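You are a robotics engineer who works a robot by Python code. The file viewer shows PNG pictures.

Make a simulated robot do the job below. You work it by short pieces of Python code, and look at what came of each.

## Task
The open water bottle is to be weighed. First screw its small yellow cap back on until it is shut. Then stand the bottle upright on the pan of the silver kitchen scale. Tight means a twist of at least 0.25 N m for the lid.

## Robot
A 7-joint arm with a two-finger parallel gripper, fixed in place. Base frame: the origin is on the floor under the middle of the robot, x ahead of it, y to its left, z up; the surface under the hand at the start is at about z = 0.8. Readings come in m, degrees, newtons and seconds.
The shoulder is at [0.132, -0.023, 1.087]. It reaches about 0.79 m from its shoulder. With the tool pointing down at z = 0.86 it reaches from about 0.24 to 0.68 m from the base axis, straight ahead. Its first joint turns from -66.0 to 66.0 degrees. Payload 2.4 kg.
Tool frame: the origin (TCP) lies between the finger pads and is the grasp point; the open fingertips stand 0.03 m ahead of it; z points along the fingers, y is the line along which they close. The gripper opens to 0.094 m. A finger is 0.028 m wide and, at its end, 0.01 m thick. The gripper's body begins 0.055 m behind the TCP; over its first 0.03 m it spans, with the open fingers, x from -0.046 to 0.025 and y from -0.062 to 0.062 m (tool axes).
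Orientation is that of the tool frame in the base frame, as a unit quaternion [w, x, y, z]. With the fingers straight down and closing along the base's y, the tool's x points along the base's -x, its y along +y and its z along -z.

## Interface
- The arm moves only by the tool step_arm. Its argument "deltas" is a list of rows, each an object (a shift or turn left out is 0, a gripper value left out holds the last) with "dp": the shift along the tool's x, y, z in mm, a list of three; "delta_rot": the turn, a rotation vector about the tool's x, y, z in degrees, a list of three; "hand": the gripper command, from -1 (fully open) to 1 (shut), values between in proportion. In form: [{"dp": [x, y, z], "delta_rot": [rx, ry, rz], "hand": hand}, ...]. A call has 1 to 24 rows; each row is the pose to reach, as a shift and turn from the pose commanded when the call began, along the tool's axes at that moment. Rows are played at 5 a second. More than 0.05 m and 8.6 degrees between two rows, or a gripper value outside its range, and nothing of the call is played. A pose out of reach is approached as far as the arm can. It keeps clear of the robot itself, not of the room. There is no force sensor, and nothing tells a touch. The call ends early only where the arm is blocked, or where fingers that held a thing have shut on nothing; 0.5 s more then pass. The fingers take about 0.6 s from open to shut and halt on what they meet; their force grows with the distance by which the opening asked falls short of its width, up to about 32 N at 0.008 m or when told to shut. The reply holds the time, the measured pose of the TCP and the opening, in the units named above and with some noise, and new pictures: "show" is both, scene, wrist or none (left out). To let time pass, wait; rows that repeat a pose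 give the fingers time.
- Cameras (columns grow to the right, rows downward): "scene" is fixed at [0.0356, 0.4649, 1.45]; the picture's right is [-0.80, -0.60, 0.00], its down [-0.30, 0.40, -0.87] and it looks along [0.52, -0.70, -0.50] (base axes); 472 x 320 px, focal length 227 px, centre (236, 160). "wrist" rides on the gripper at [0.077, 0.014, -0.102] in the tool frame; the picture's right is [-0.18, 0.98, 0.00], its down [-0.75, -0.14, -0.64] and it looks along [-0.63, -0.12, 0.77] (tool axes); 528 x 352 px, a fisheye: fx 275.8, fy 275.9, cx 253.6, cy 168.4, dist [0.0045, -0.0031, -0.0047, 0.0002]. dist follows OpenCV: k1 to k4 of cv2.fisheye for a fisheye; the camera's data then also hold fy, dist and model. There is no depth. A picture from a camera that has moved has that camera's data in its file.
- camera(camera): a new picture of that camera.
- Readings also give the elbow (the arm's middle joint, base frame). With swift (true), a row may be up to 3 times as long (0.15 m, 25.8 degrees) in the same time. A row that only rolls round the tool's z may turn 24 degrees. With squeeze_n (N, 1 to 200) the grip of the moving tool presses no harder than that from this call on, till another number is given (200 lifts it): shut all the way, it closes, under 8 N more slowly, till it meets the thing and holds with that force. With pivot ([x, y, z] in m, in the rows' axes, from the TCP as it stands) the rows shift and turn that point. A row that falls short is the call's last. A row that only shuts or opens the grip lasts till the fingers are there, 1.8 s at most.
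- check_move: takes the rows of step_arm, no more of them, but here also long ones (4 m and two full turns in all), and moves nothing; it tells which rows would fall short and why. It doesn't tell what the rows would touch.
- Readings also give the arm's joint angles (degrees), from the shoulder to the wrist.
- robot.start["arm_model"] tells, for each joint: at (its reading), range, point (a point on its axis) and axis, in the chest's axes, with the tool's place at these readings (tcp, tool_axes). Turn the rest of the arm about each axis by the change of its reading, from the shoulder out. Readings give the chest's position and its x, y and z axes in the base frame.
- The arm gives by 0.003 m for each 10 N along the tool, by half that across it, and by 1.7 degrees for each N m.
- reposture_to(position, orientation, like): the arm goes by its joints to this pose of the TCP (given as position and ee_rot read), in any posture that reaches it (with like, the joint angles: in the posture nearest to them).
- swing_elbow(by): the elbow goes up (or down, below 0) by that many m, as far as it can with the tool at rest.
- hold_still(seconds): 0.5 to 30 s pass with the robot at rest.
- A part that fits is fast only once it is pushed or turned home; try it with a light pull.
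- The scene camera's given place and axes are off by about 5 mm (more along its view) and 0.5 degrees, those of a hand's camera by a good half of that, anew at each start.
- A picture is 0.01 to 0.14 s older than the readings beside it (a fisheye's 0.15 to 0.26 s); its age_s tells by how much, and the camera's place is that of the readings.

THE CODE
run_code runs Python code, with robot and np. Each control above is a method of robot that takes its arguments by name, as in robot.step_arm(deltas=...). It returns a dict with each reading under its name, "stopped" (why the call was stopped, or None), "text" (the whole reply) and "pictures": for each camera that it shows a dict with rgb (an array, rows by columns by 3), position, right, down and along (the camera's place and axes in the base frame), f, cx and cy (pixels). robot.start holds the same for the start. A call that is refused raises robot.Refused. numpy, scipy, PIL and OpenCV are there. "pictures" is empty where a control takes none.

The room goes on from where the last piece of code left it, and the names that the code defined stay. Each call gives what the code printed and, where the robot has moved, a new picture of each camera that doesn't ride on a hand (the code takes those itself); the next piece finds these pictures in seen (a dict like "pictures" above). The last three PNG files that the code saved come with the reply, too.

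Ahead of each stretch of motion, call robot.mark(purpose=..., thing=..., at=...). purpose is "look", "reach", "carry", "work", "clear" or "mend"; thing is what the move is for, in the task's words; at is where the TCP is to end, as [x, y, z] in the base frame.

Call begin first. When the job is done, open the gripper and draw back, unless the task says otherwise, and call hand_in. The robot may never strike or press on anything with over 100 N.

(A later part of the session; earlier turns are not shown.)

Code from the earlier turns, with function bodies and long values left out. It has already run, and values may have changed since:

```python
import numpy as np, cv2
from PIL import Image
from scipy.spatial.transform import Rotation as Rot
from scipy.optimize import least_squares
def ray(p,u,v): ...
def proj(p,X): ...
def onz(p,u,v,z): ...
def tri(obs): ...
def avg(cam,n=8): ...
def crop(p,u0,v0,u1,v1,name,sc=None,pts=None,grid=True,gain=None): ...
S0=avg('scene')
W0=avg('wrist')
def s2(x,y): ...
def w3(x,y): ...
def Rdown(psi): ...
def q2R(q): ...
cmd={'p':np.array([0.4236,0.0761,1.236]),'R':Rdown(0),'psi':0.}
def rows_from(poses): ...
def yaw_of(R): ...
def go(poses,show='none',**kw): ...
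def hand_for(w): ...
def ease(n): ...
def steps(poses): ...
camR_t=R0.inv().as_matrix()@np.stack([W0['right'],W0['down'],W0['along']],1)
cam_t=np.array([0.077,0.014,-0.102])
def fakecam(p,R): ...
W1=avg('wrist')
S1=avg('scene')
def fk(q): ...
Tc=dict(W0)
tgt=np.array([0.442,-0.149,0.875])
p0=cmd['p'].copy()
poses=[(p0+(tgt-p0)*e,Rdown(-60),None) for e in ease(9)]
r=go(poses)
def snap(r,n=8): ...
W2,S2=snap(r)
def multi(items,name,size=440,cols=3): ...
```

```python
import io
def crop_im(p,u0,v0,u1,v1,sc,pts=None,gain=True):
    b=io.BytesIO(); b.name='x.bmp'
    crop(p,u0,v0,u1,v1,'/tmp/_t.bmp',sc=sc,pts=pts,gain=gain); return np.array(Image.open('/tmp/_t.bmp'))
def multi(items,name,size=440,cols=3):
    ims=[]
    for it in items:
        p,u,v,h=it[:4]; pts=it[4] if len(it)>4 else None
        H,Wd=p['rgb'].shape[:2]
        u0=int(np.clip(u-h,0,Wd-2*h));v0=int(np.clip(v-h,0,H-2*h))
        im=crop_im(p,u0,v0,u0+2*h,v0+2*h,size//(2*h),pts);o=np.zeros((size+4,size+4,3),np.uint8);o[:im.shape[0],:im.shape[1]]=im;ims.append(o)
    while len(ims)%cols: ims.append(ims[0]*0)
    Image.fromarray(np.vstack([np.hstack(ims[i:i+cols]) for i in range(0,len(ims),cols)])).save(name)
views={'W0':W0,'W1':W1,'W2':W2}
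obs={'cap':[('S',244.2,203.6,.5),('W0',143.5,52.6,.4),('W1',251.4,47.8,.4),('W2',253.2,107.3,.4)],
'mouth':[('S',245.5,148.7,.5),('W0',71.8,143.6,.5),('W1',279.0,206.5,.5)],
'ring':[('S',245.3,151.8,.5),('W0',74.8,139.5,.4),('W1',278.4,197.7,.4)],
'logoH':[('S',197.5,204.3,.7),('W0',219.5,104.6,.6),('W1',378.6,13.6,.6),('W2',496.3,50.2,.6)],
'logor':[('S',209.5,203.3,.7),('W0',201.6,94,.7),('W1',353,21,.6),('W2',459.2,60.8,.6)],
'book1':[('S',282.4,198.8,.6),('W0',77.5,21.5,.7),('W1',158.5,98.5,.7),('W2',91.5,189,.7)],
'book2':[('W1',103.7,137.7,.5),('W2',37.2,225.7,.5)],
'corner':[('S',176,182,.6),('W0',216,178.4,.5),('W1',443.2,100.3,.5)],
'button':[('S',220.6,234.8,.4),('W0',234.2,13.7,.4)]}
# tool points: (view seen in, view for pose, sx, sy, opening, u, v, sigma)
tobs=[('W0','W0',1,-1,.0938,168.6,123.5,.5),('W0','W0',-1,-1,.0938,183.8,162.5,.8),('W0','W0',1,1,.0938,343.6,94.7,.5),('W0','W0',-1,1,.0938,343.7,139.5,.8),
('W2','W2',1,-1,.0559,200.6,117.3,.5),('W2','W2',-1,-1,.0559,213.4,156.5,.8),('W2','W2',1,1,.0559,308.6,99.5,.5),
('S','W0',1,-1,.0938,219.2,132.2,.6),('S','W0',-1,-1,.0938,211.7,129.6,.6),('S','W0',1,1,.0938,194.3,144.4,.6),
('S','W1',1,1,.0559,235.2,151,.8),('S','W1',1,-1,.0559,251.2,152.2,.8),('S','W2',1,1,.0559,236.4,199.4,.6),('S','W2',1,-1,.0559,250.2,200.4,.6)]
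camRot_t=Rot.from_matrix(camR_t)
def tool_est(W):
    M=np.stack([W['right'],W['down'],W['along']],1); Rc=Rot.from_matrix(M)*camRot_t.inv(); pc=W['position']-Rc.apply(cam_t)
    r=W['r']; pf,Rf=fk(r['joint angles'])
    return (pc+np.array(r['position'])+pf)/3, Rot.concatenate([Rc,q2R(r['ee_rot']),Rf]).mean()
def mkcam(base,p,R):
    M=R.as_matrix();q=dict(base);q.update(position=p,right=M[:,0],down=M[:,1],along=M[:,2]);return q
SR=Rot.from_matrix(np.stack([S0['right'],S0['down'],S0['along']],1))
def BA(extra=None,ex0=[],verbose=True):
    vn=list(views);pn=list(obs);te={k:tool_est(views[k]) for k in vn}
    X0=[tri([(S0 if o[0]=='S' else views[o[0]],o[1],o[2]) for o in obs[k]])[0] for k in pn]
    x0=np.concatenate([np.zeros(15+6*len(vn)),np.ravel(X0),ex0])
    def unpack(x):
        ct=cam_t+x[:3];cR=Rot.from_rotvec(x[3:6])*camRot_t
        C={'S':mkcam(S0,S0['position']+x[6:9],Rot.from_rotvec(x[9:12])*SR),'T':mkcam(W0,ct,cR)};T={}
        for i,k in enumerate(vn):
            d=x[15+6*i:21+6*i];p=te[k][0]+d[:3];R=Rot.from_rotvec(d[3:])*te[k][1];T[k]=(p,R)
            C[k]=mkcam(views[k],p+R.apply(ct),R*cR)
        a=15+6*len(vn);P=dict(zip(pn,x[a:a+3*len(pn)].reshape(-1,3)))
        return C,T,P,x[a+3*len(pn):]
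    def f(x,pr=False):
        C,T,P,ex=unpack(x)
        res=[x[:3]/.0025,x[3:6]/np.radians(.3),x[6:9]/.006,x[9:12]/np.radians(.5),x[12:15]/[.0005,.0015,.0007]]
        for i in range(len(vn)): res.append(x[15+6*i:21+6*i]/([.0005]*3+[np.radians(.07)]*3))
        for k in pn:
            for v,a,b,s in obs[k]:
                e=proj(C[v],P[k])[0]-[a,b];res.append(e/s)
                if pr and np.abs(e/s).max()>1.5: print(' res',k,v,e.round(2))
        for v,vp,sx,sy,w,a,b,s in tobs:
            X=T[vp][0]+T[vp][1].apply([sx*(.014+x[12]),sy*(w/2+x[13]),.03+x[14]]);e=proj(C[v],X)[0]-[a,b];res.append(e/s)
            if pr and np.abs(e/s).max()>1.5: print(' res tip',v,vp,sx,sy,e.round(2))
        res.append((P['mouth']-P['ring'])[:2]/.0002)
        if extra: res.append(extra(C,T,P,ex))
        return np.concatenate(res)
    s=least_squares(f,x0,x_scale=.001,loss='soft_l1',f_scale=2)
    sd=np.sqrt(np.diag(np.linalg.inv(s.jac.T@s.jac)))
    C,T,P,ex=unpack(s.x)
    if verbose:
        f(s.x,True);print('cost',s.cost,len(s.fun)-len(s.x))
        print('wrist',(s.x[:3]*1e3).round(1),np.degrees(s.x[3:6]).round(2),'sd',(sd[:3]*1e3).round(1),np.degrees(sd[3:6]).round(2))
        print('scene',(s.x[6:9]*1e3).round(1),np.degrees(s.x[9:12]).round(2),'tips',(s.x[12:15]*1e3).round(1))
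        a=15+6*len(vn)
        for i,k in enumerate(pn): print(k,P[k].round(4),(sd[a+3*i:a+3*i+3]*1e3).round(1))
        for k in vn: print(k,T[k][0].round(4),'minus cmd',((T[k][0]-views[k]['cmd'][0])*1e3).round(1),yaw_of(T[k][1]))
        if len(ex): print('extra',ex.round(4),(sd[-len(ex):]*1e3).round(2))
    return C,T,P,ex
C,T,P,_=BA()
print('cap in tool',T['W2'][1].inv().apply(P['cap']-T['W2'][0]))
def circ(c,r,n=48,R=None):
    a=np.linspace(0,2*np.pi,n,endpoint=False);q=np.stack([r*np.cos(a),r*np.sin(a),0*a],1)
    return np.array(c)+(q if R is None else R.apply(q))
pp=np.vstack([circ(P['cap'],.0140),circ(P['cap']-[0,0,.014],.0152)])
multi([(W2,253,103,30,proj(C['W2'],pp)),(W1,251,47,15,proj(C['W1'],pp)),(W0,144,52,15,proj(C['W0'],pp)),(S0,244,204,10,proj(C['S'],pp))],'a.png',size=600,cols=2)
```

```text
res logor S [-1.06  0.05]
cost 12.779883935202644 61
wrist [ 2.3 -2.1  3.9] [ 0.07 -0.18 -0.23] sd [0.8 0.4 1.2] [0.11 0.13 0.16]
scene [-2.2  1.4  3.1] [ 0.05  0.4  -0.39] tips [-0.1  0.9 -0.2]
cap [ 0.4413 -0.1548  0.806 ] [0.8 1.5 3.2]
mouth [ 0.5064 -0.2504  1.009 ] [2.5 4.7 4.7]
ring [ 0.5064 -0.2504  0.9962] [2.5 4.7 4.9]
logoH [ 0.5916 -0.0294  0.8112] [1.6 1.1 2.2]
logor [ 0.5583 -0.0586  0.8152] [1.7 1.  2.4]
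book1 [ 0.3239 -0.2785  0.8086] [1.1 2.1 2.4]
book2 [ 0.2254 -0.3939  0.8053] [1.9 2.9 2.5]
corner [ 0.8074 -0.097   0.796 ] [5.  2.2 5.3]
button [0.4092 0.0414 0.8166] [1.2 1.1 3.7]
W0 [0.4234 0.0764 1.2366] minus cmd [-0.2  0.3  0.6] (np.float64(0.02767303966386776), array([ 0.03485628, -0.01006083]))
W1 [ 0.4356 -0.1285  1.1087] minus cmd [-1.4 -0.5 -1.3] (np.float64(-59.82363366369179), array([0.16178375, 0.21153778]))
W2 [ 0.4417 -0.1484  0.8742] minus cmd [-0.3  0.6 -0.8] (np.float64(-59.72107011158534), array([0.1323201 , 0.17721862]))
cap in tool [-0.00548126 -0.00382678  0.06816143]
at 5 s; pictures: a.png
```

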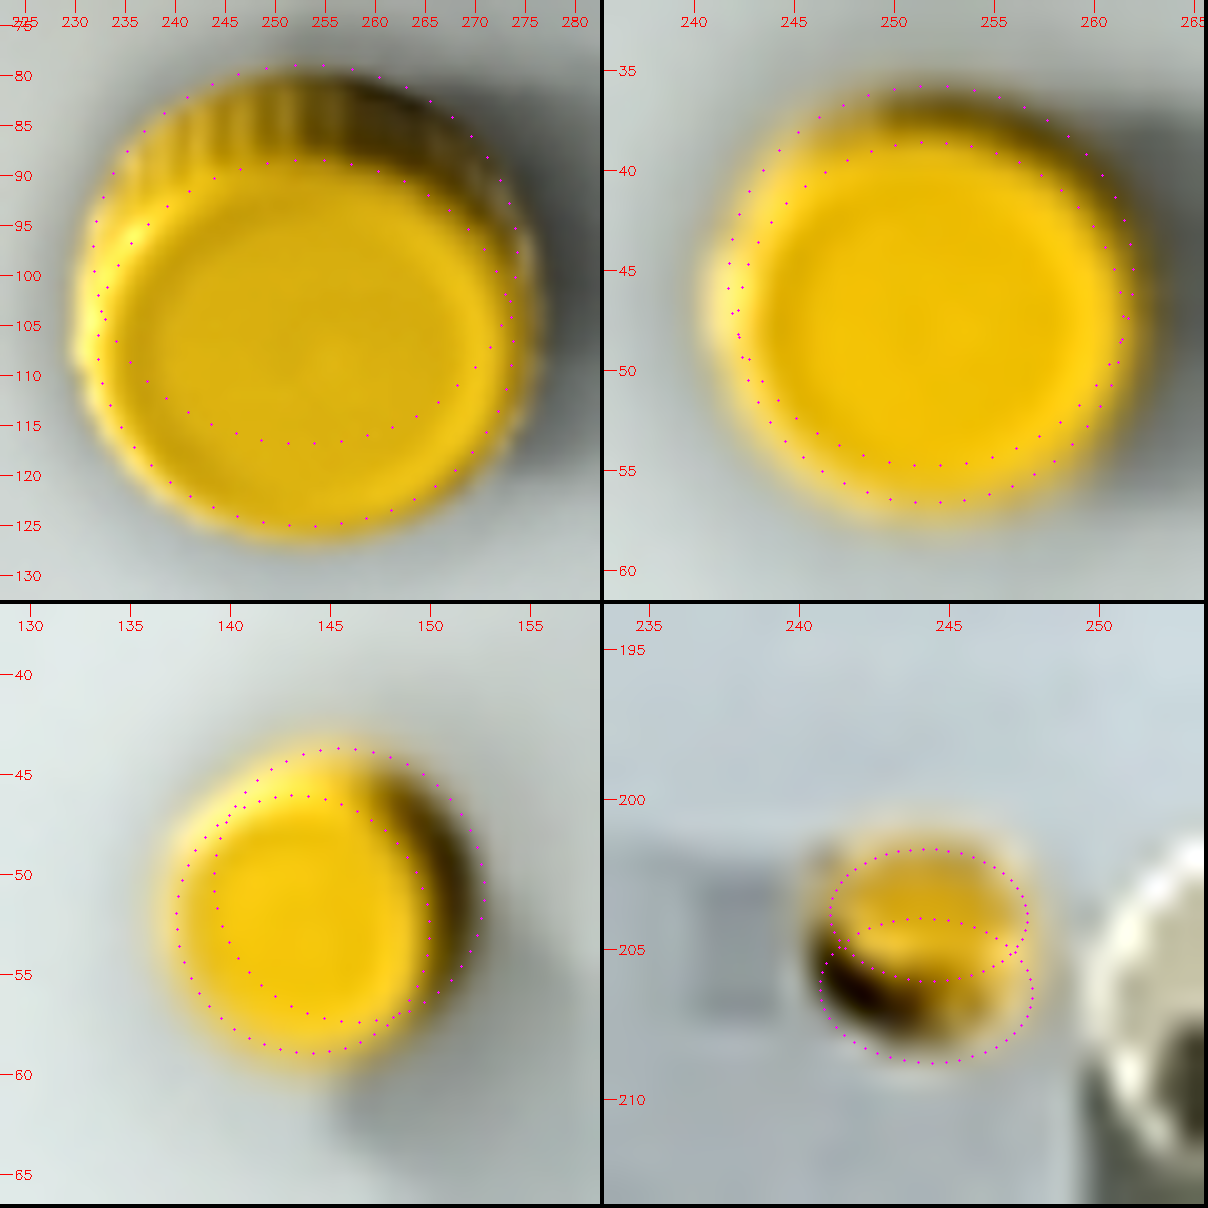

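```python
def extra1(C,T,P,ex):
    zt=ex[0]
    r=[(P['logoH'][2]-P['logor'][2])/.0002,(P['logoH'][2]-P['button'][2])/.001,(P['book1'][2]-P['book2'][2])/.0003,(P['corner'][2]-zt)/.0005,(P['cap'][2]-zt-.012)/.0012]
    e=proj(C['W2'],[P['book1'][0],P['book1'][1],zt])[0]-[95.3,182]
    return np.r_[r,e/.8]
C,T,P,ex=BA(extra1,[0.8])
print('cap in tool',T['W2'][1].inv().apply(P['cap']-T['W2'][0]))
zt=ex[0];B=P['ring'][:2]
pp=np.vstack([circ(P['cap'],.0145),circ(P['cap']-[0,0,.012],.0157)])
bb=np.vstack([circ([*B,zt+.003],.029),circ([*B,zt+.03],.032),circ([*B,zt+.1],.032)])
multi([(W2,253,103,30,proj(C['W2'],pp)),(W2,284,205,50,proj(C['W2'],bb)),(W1,272,135,50,proj(C['W1'],bb)),(S0,244,178,20,proj(C['S'],bb))],'a.png',size=600,cols=2)
```

```text
res logor S [-1.31  0.19]
cost 16.337905416803345 67
wrist [ 2.3 -2.1  3.8] [ 0.05 -0.16 -0.24] sd [0.8 0.4 1.2] [0.11 0.13 0.16]
scene [-3.6  2.8  3.5] [ 0.02  0.38 -0.38] tips [-0.1  0.9 -0.2]
cap [ 0.4409 -0.1538  0.8082] [0.7 1.1 2.3]
mouth [ 0.5062 -0.2502  1.0092] [2.5 4.7 4.6]
ring [ 0.5063 -0.2502  0.9965] [2.5 4.7 4.9]
logoH [ 0.5899 -0.0294  0.8134] [1.4 1.1 2. ]
logor [ 0.5597 -0.0584  0.8135] [1.3 1.  2. ]
book1 [ 0.323  -0.2805  0.8065] [1.  1.7 2. ]
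book2 [ 0.2262 -0.3925  0.8064] [1.7 2.4 2. ]
corner [ 0.8067 -0.0966  0.7967] [2.3 1.7 2.1]
button [0.4096 0.041  0.8137] [1.1 1.  2.1]
W0 [0.4234 0.0764 1.2366] minus cmd [-0.2  0.3  0.6] (np.float64(0.025217197767116957), array([ 0.03908427, -0.01747377]))
W1 [ 0.4356 -0.1285  1.1087] minus cmd [-1.4 -0.5 -1.3] (np.float64(-59.823300602021604), array([0.15976953, 0.21555755]))
W2 [ 0.4417 -0.1483  0.8742] minus cmd [-0.3  0.7 -0.8] (np.float64(-59.71679242997701), array([0.13769453, 0.18070992]))
extra [0.7967] [2.1]
cap in tool [-0.00439252 -0.0036482   0.06598593]
at 5 s; pictures: a.png
```

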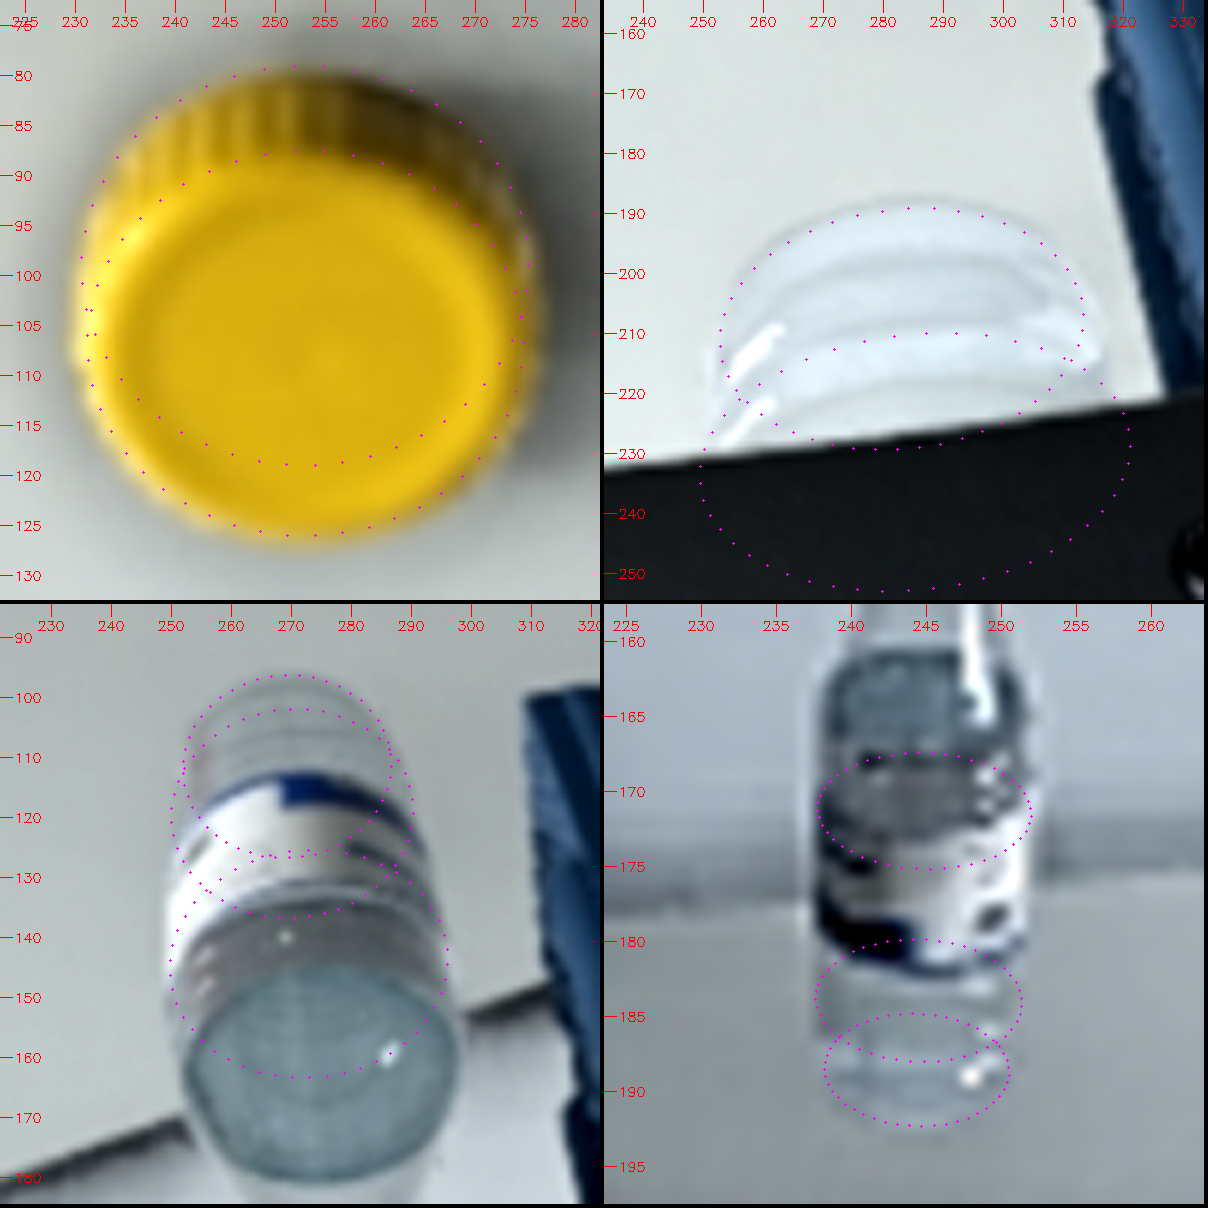

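```python
tgt=np.array([0.4412,-0.1543,0.8305]);p0=cmd['p'].copy()
robot.mark(purpose='reach',thing='small yellow cap',at=tgt.tolist())
poses=[]
for e in ease(5):
    el=min(1,e*1.5);p=p0+(tgt-p0)*[el,el,e]
    poses.append((p,Rdown(-60),hand_for(0.056-0.014*e)))
r=go(poses)
W3,S3=snap(r)
crop(W3,0,0,528,352,'w.png',sc=3)
crop(W3,190,85,330,190,'a.png')
crop(S3,225,180,270,220,'c.png',gain=True)
```

```text
time_s: 6.4
position: [0.4409, -0.1534, 0.8315]
ee_rot: [-0.002, 0.502, 0.865, -0.001]
opening: 0.0431
joint angles: [25.3, -8.5, 50.7, 115.0, -0.3, 14.5, 43.7]
elbow: [0.352, -0.1298, 1.2842]
joints allow a turn about the tool's z of: [140.0, -220.0]
chest position: [0.0011, 0.0004, 1.1191]
chest axes: [[1.0, 0.0, 0.0], [0.0, 1.0, 0.0], [0.0, 0.0, 1.0]]
stopped None | err mm [-0.3  0.9  1. ] yaw,tilt (np.float64(-60.25746336152376), array([-0.25570852,  0.0159245 ]))
tool from cam [ 0.4404 -0.154   0.8306] (np.float64(-60.14858181465948), array([-0.29235421, -0.13108257]))
fk [ 0.4404 -0.154   0.8321] (np.float64(-60.21080496123192), array([-0.2192764 , -0.01276186]))
at 6 s; pictures: scene, w.png, a.png, c.png
```

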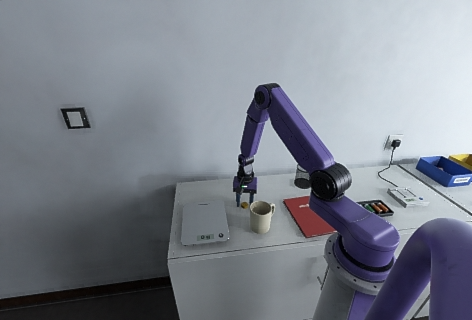

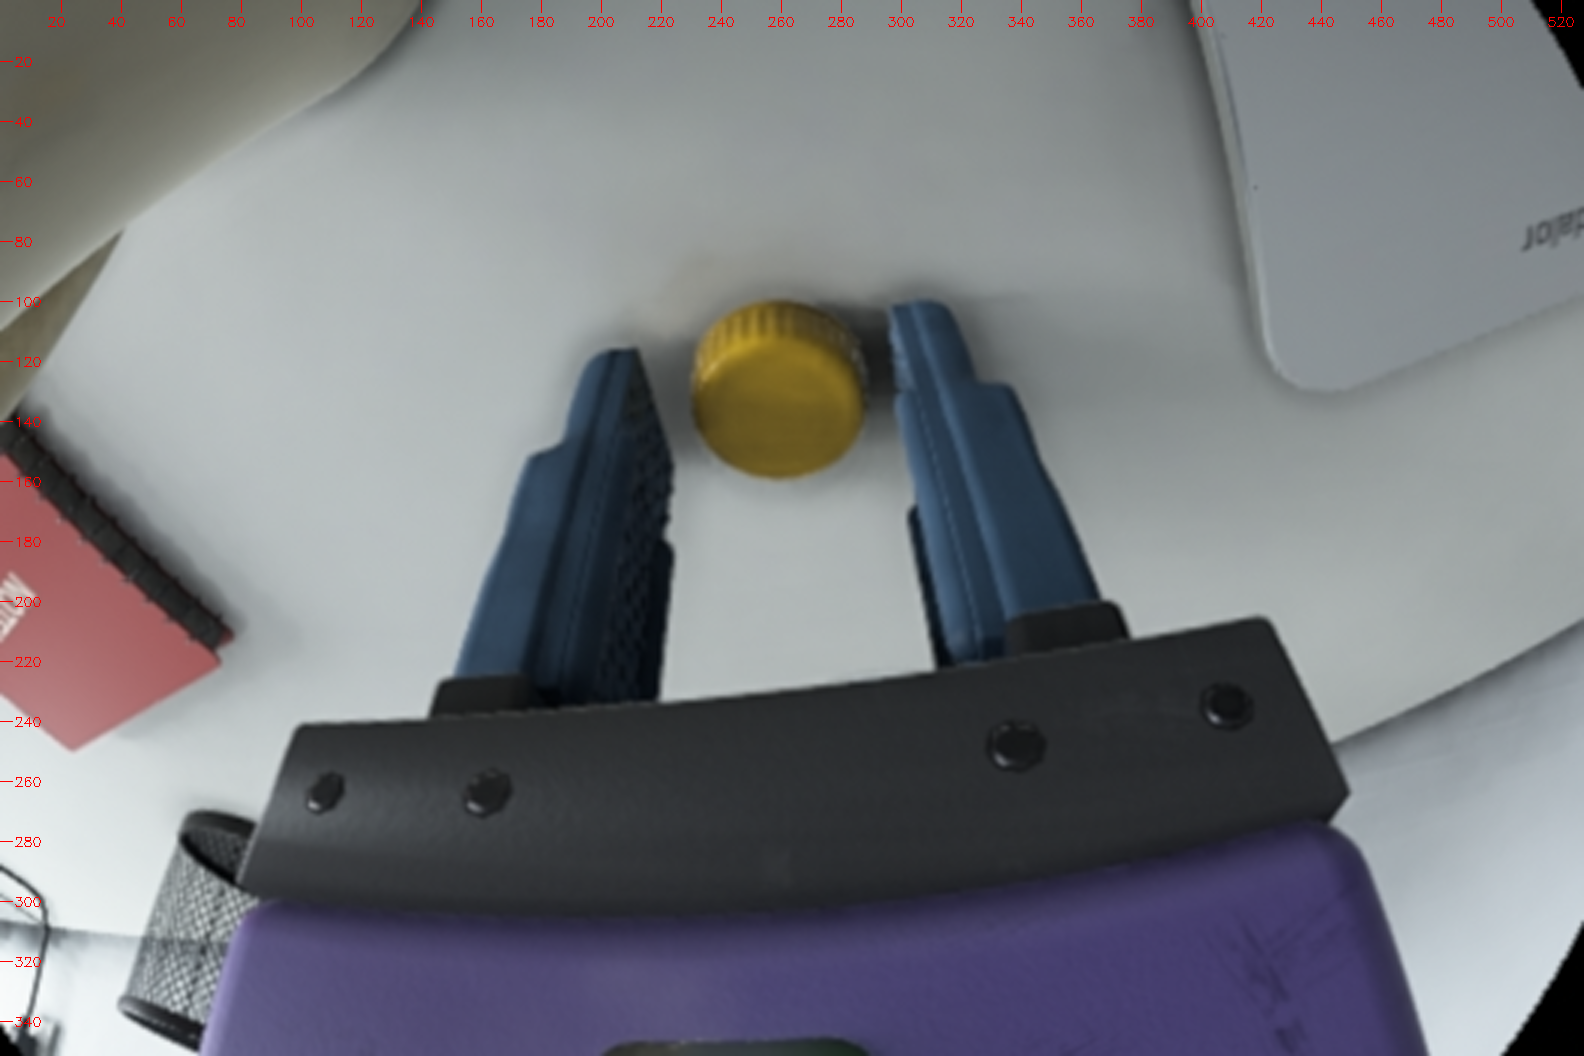

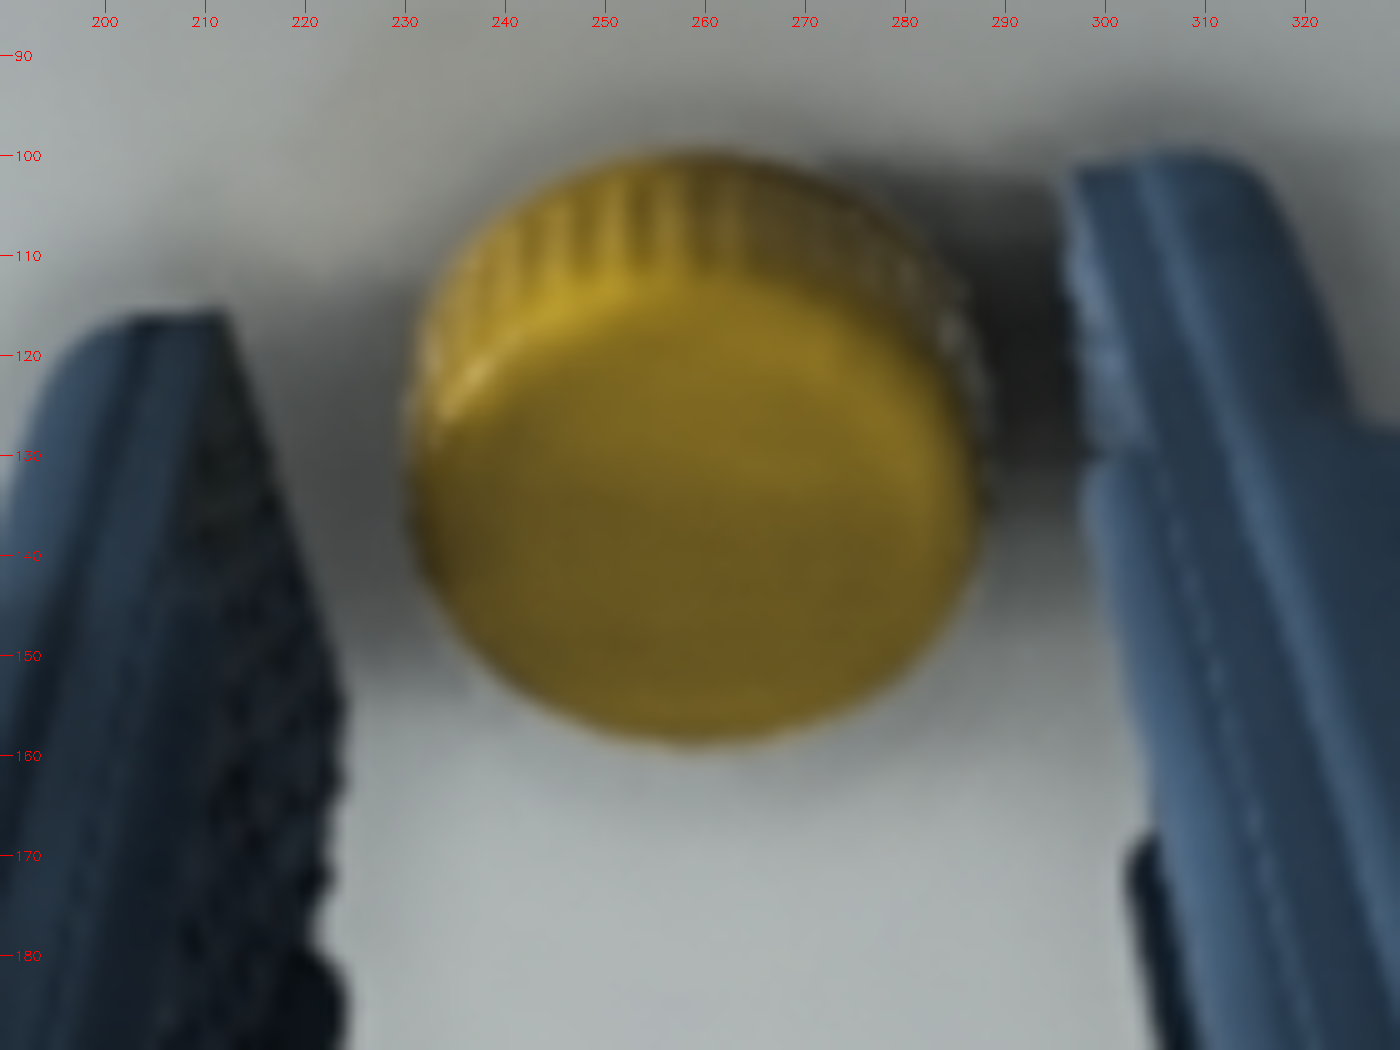

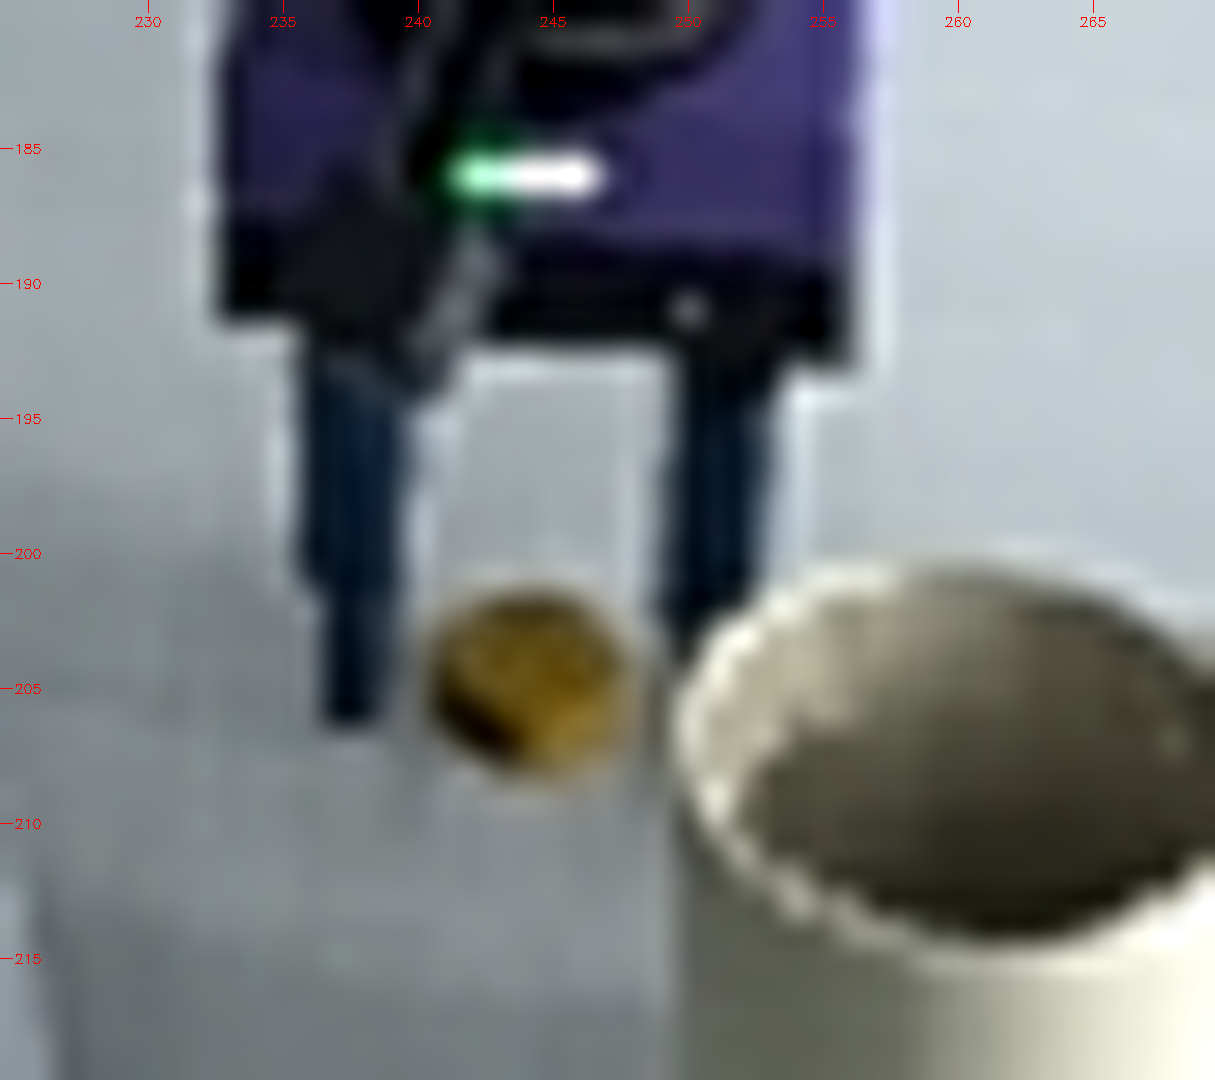

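```python
views['W3']=W3
obs['cap'].append(('W3',259.0,135.6,.5))
obs['book1'].append(('W3',73.7,219.8,.8));obs['book2'].append(('W3',23.8,250.5,.7));obs['logor'].append(('W3',507.2,79,.8))
tobs+= [('W3','W3',1,-1,.0431,212.2,115.2,.5),('W3','W3',1,1,.0431,295.8,101.4,.6),('W3','W3',-1,-1,.0431,224.2,154.5,.8),('S','W3',1,1,.0431,238.7,206.6,.5)]
C,T,P,ex=BA(extra1,[0.8])
print('cap in tool',T['W3'][1].inv().apply(P['cap']-T['W3'][0]))
pp=np.vstack([circ(P['cap'],.0145),circ(P['cap']-[0,0,.012],.0157)])
crop(W3,215,90,305,170,'a.png',pts=proj(C['W3'],pp),gain=True)
```

```text
res logoH W2 [ 0.97 -0.08]
 res logor S [-1.28  0.13]
cost 22.53435571004438 83
wrist [ 1.8 -2.1  4. ] [ 0.05 -0.06 -0.25] sd [0.7 0.3 1.1] [0.1  0.12 0.15]
scene [-2.4  2.   3.1] [ 0.01  0.41 -0.39] tips [-0.2  0.7 -0.2]
cap [ 0.4406 -0.1532  0.8089] [0.6 1.  2. ]
mouth [ 0.5056 -0.2489  1.01  ] [2.4 4.6 4.5]
ring [ 0.5056 -0.2489  0.9973] [2.4 4.6 4.8]
logoH [ 0.5887 -0.0294  0.8149] [1.3 1.  1.7]
logor [ 0.5587 -0.058   0.815 ] [1.2 0.8 1.7]
book1 [ 0.3231 -0.2791  0.8078] [0.9 1.5 1.7]
book2 [ 0.227  -0.3905  0.8078] [1.5 2.1 1.7]
corner [ 0.805  -0.0961  0.7976] [2.1 1.6 1.9]
button [0.4091 0.0411 0.8151] [1.1 1.  1.9]
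W0 [0.4235 0.0763 1.2366] minus cmd [-0.1  0.2  0.6] (np.float64(0.022070824536794324), array([ 0.05191659, -0.01729513]))
W1 [ 0.4355 -0.1284  1.1087] minus cmd [-1.5 -0.4 -1.3] (np.float64(-59.821396484797084), array([0.15220226, 0.22315655]))
W2 [ 0.4415 -0.1478  0.8748] minus cmd [-0.5  1.2 -0.2] (np.float64(-59.72443946237916), array([0.12786105, 0.18245675]))
W3 [ 0.4408 -0.1544  0.831 ] minus cmd [-0.4 -0.1  0.5] (np.float64(-60.194521118015714), array([-0.24805658, -0.03670168]))
extra [0.7976] [1.86]
cap in tool [0.00106345 0.00058459 0.02205621]
at 6 s; pictures: a.png
```

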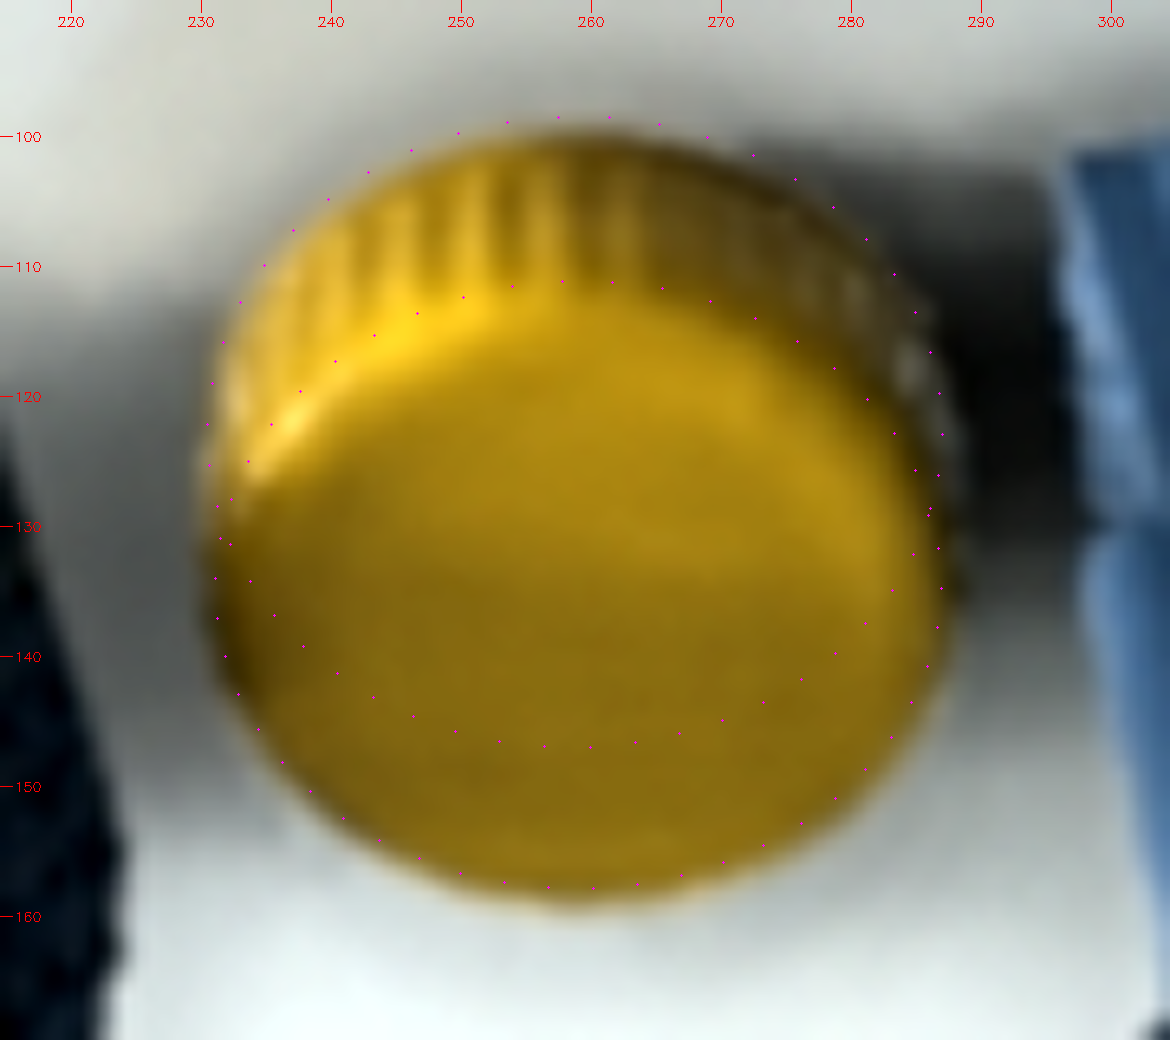

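```python
tgt=cmd['p']+np.array([-0.0002,0.0007,-0.002])
robot.mark(purpose='reach',thing='small yellow cap',at=tgt.tolist())
r=go([(tgt,Rdown(-60),hand_for(0.036)),(tgt,Rdown(-60),1)])
W4,S4=snap(r)
crop(W4,190,85,330,190,'a.png',gain=True)
```

```text
time_s: 7.1
position: [0.441, -0.1542, 0.8319]
ee_rot: [-0.002, 0.502, 0.865, -0.001]
opening: 0.0307
joint angles: [25.3, -8.5, 50.9, 114.9, -0.3, 14.4, 43.7]
elbow: [0.3517, -0.1294, 1.2812]
joints allow a turn about the tool's z of: [140.0, -220.0]
chest position: [0.001, 0.0004, 1.1191]
chest axes: [[1.0, 0.0, 0.0001], [0.0, 1.0, 0.0], [-0.0001, 0.0, 1.0]]
stopped None | err mm [ 0.  -0.6  3.4] yaw,tilt (np.float64(-60.25746336152376), array([-0.25570852,  0.0159245 ]))
tool from cam [ 0.4422 -0.1536  0.83  ] (np.float64(-60.11672269078286), array([-0.26670266, -0.22060786]))
fk [ 0.4405 -0.154   0.8311] (np.float64(-60.210677337010814), array([-0.21913306, -0.01228304]))
at 7 s; pictures: scene, a.png
```

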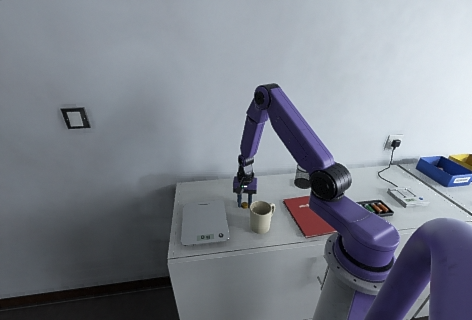

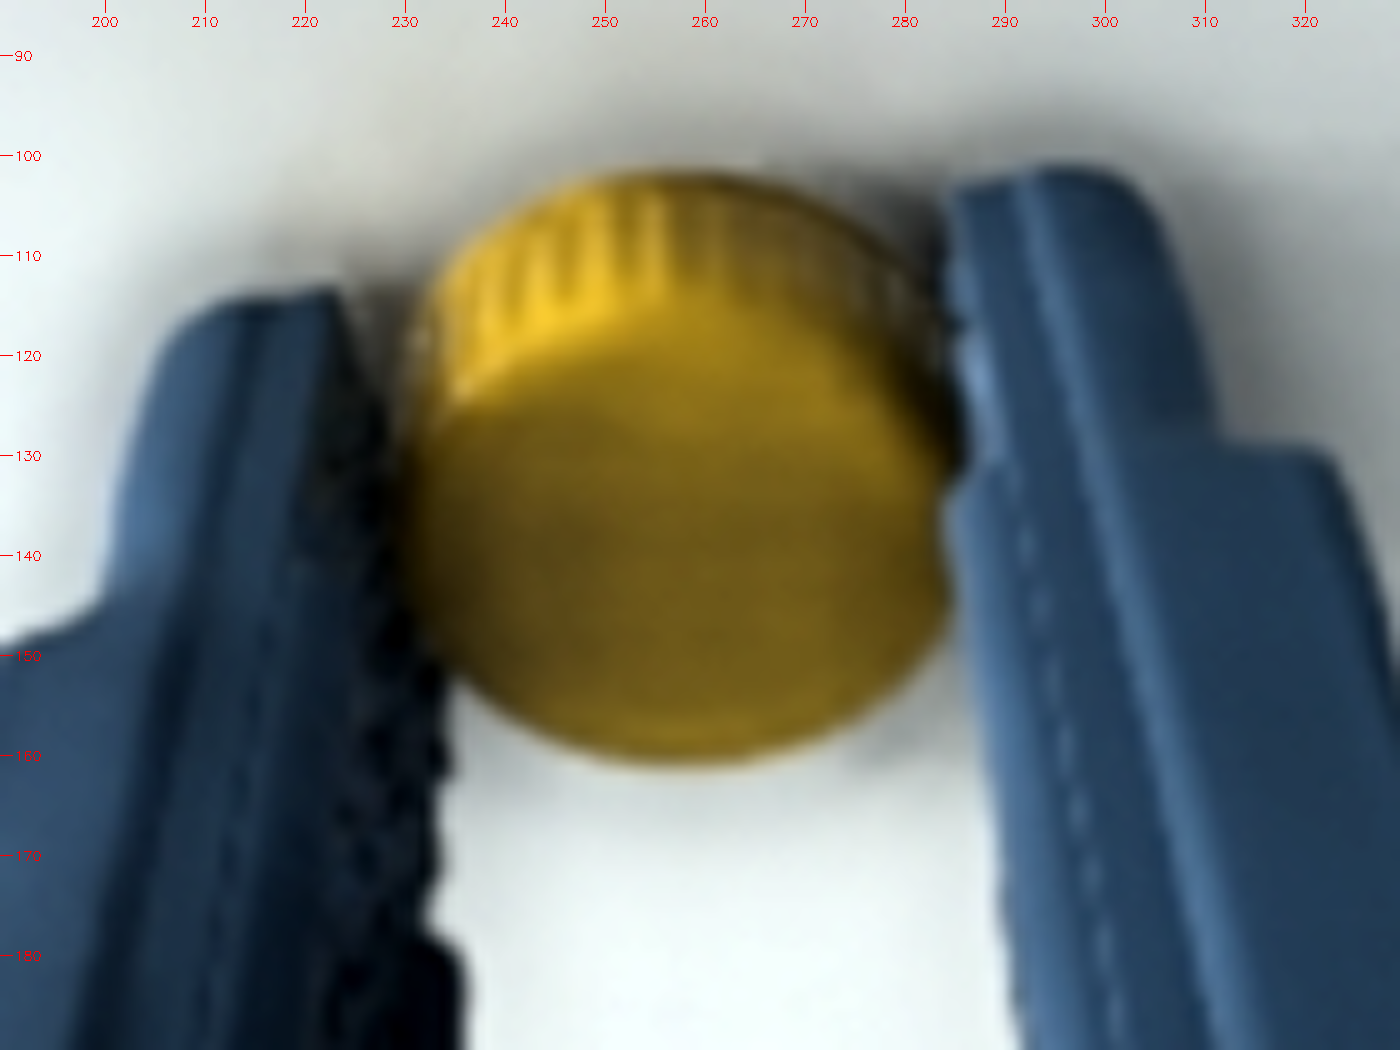

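```python
def trap(n,k=3):
    v=np.minimum(1,np.minimum((np.arange(n)+.6)/k,(n-np.arange(n)-.4)/k)); return np.cumsum(v)/v.sum()
def sst(x): x=np.clip(x,0,1); return x*x*(3-2*x)
B=P['ring'][:2].copy();p0=cmd['p'].copy()
d=(B-p0[:2]);d/=np.linalg.norm(d)
tgt=np.array([*(B-0.018*d),1.078])
n=24;t=np.arange(1,n+1)/n
poses=[]
for ti,e in zip(t,trap(n)):
    el=sst((ti-.52)/.48);ez=sst(ti/.82)
    poses.append((p0+(tgt-p0)*[el,el,ez],Rdown(-60+170*e),1))
steps(poses)
for p,R,h in poses: print(p.round(3),round(np.linalg.norm(p[:2]-B),3),round(yaw_of(R)[0]))
print(proj(C['T'],Rdown(110).inv().apply(np.array([P['mouth'],P['ring']])-tgt)))
print(robot.check_move(deltas=rows_from(poses))['text'])
```

```text
mm [ 2.  5.  8. 11. 13. 15. 17. 18. 19. 19. 19. 18. 18. 17. 16. 16. 15. 14.
 13. 12. 11.  9.  6.  2.] deg [np.float64(1.6), np.float64(4.3), np.float64(6.9), np.float64(8.0), np.float64(8.0), np.float64(8.0), np.float64(8.0), np.float64(8.0), np.float64(8.0), np.float64(8.0), np.float64(8.0), np.float64(8.0), np.float64(8.0), np.float64(8.0), np.float64(8.0), np.float64(8.0), np.float64(8.0), np.float64(8.0), np.float64(8.0), np.float64(8.0), np.float64(8.0), np.float64(6.9), np.float64(4.3), np.float64(1.6)]
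[ 0.441 -0.154  0.83 ] 0.115 -58
[ 0.441 -0.154  0.836] 0.115 -54
[ 0.441 -0.154  0.844] 0.115 -47
[ 0.441 -0.154  0.855] 0.115 -39
[ 0.441 -0.154  0.869] 0.115 -31
[ 0.441 -0.154  0.884] 0.115 -23
[ 0.441 -0.154  0.901] 0.115 -15
[ 0.441 -0.154  0.919] 0.115 -7
[ 0.441 -0.154  0.937] 0.115 1
[ 0.441 -0.154  0.956] 0.115 9
[ 0.441 -0.154  0.975] 0.115 17
[ 0.441 -0.154  0.994] 0.115 25
[ 0.441 -0.154  1.011] 0.115 33
[ 0.444 -0.157  1.028] 0.11 41
[ 0.448 -0.163  1.042] 0.103 49
[ 0.453 -0.172  1.055] 0.093 57
[ 0.46  -0.181  1.065] 0.082 65
[ 0.467 -0.191  1.073] 0.07 73
[ 0.474 -0.202  1.077] 0.057 81
[ 0.48  -0.212  1.078] 0.045 89
[ 0.486 -0.22   1.078] 0.034 97
[ 0.491 -0.228  1.078] 0.026 104
[ 0.494 -0.232  1.078] 0.02 108
[ 0.495 -0.234  1.078] 0.018 110
[[245.55617268  76.42611321]
 [246.00586263  69.82215163]]
every row is in reach
at 7 s; pictures: scene
```

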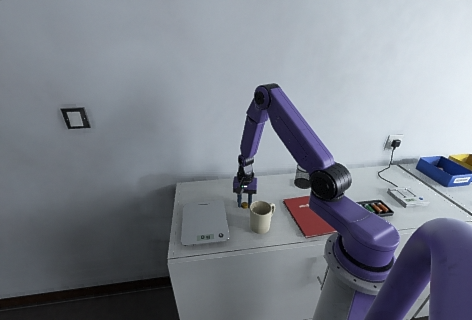

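```python
robot.mark(purpose='carry',thing='small yellow cap',at=[float(B[0]),float(B[1]),1.037])
r=go(poses)
W5,S5=snap(r)
crop(W5,0,0,528,352,'w.png',sc=3)
crop(W5,200,35,300,170,'a.png',gain=True)
crop(S5,215,90,280,170,'c.png',gain=True)
```

```text
time_s: 12.2
position: [0.4961, -0.2339, 1.0796]
ee_rot: [0.001, 0.819, -0.574, 0.0]
opening: 0.0307
joint angles: [47.3, -28.7, 30.2, 83.0, -0.1, 66.8, -128.6]
elbow: [0.2499, -0.1503, 1.3571]
joints allow a turn about the tool's z of: [310.0, -40.0]
chest position: [0.0011, 0.0004, 1.1191]
chest axes: [[1.0, 0.0, 0.0], [0.0, 1.0, 0.0], [0.0, 0.0, 1.0]]
stopped None | err mm [0.6 0.1 1.6] yaw,tilt (np.float64(109.95030728555297), array([-0.0657599 , -0.09382816]))
tool from cam [ 0.4967 -0.2351  1.0784] (np.float64(110.10079828833852), array([0.04622019, 0.01216705]))
fk [ 0.4953 -0.2349  1.0788] (np.float64(110.04065104331985), array([-0.03462053, -0.0828219 ]))
at 12 s; pictures: scene, w.png, a.png, c.png
```

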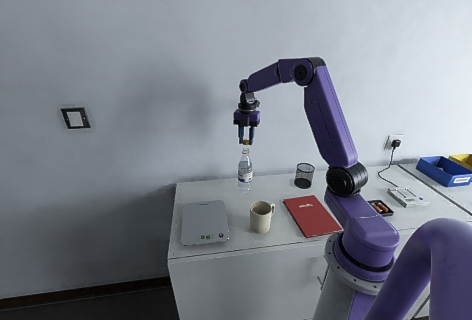

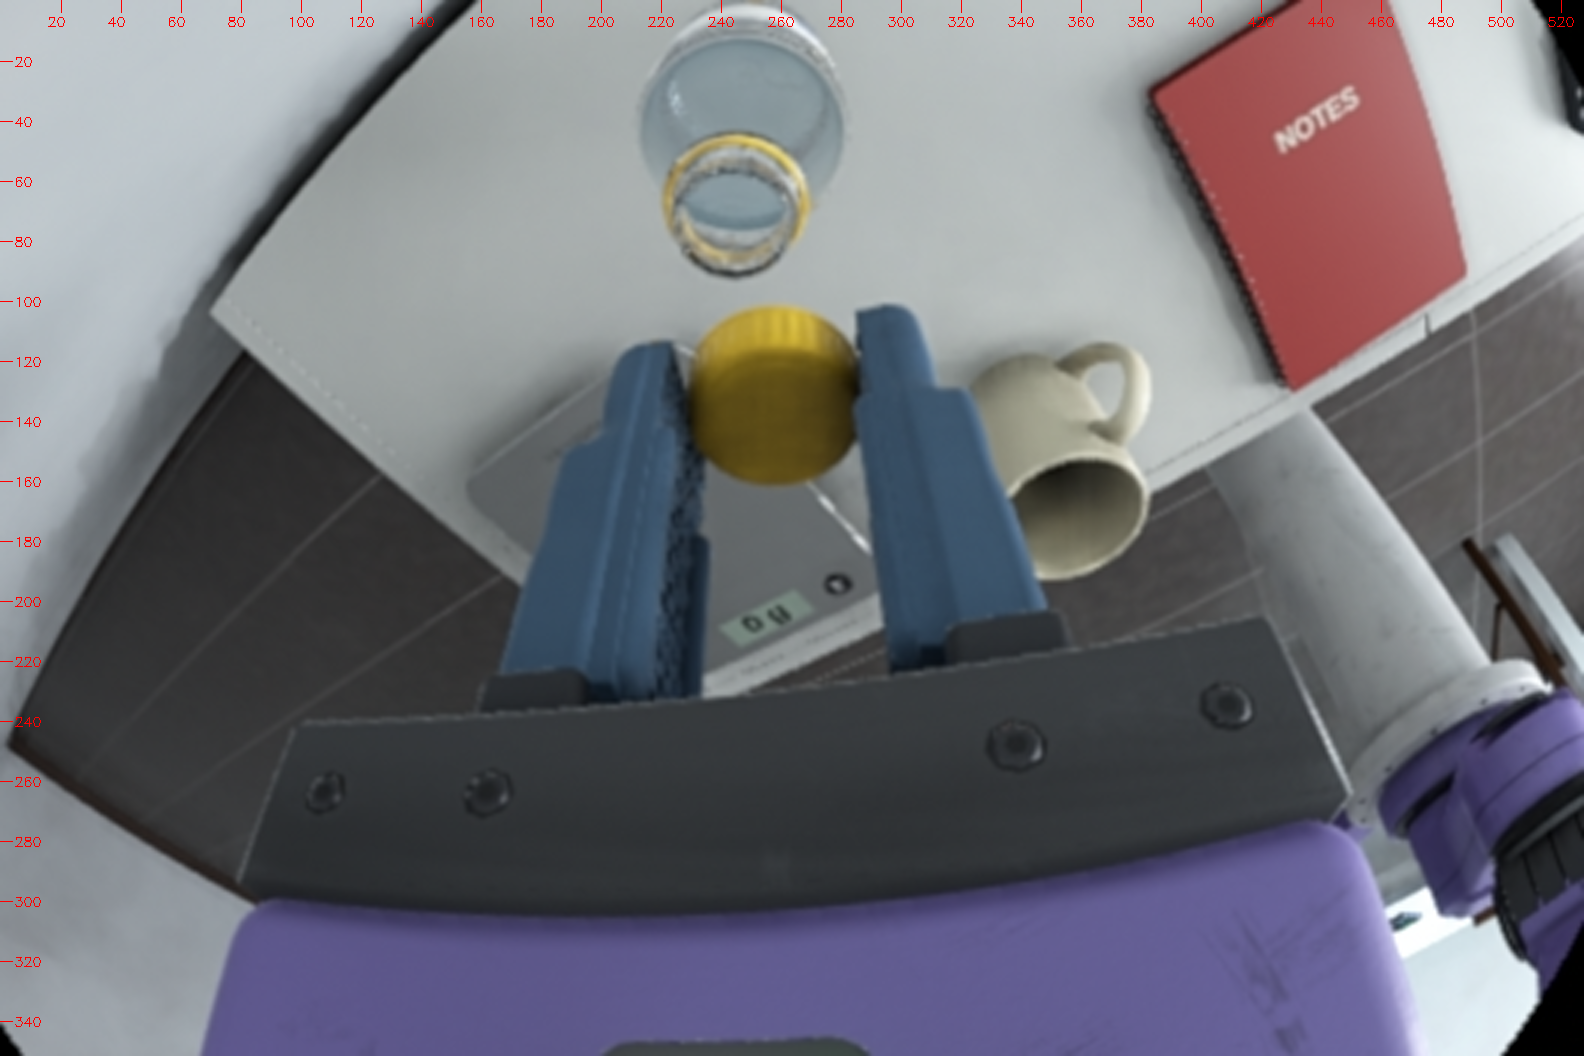

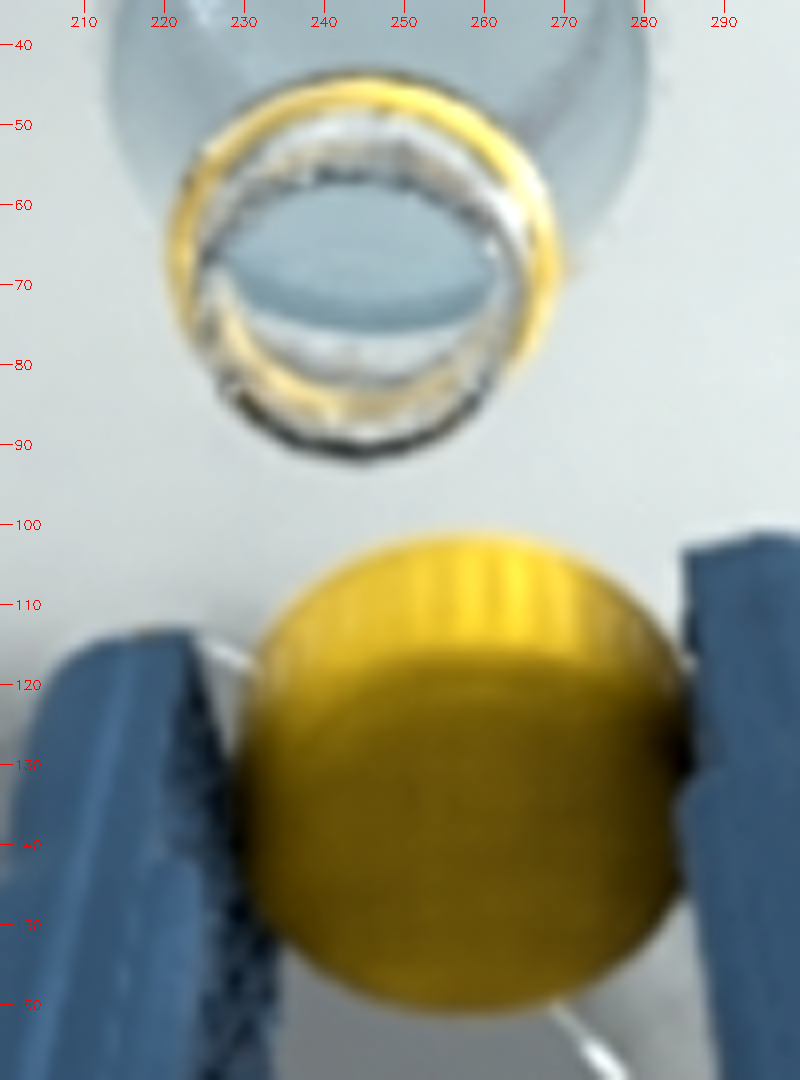

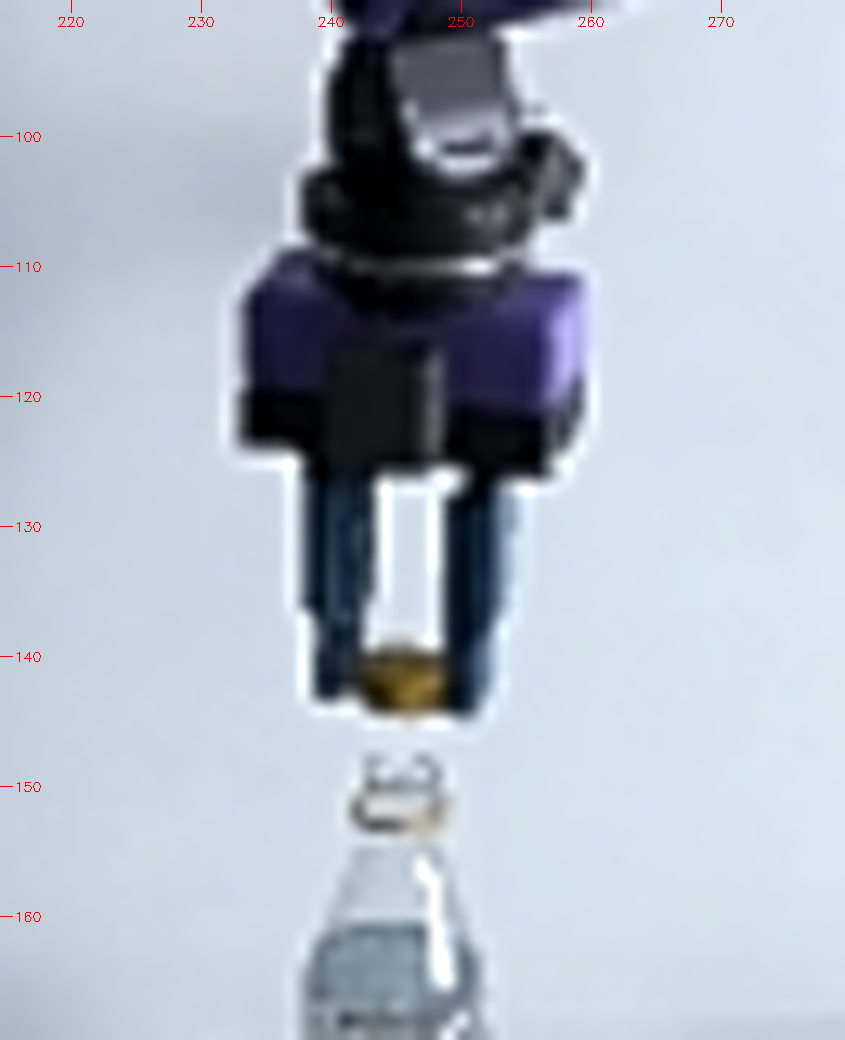

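```python
crop(W5,214,36,276,98,'a.png',gain=True)
multi([(W5,70,103,10),(W5,279,194,10),(W5,384,31,10),(W5,431,129,10),(W5,488,90,10),(W1,36,56,10),(W1,85,5,10),(S0,306,237,10)],'b.png',size=400)
```

```text
at 12 s; pictures: a.png, b.png
```

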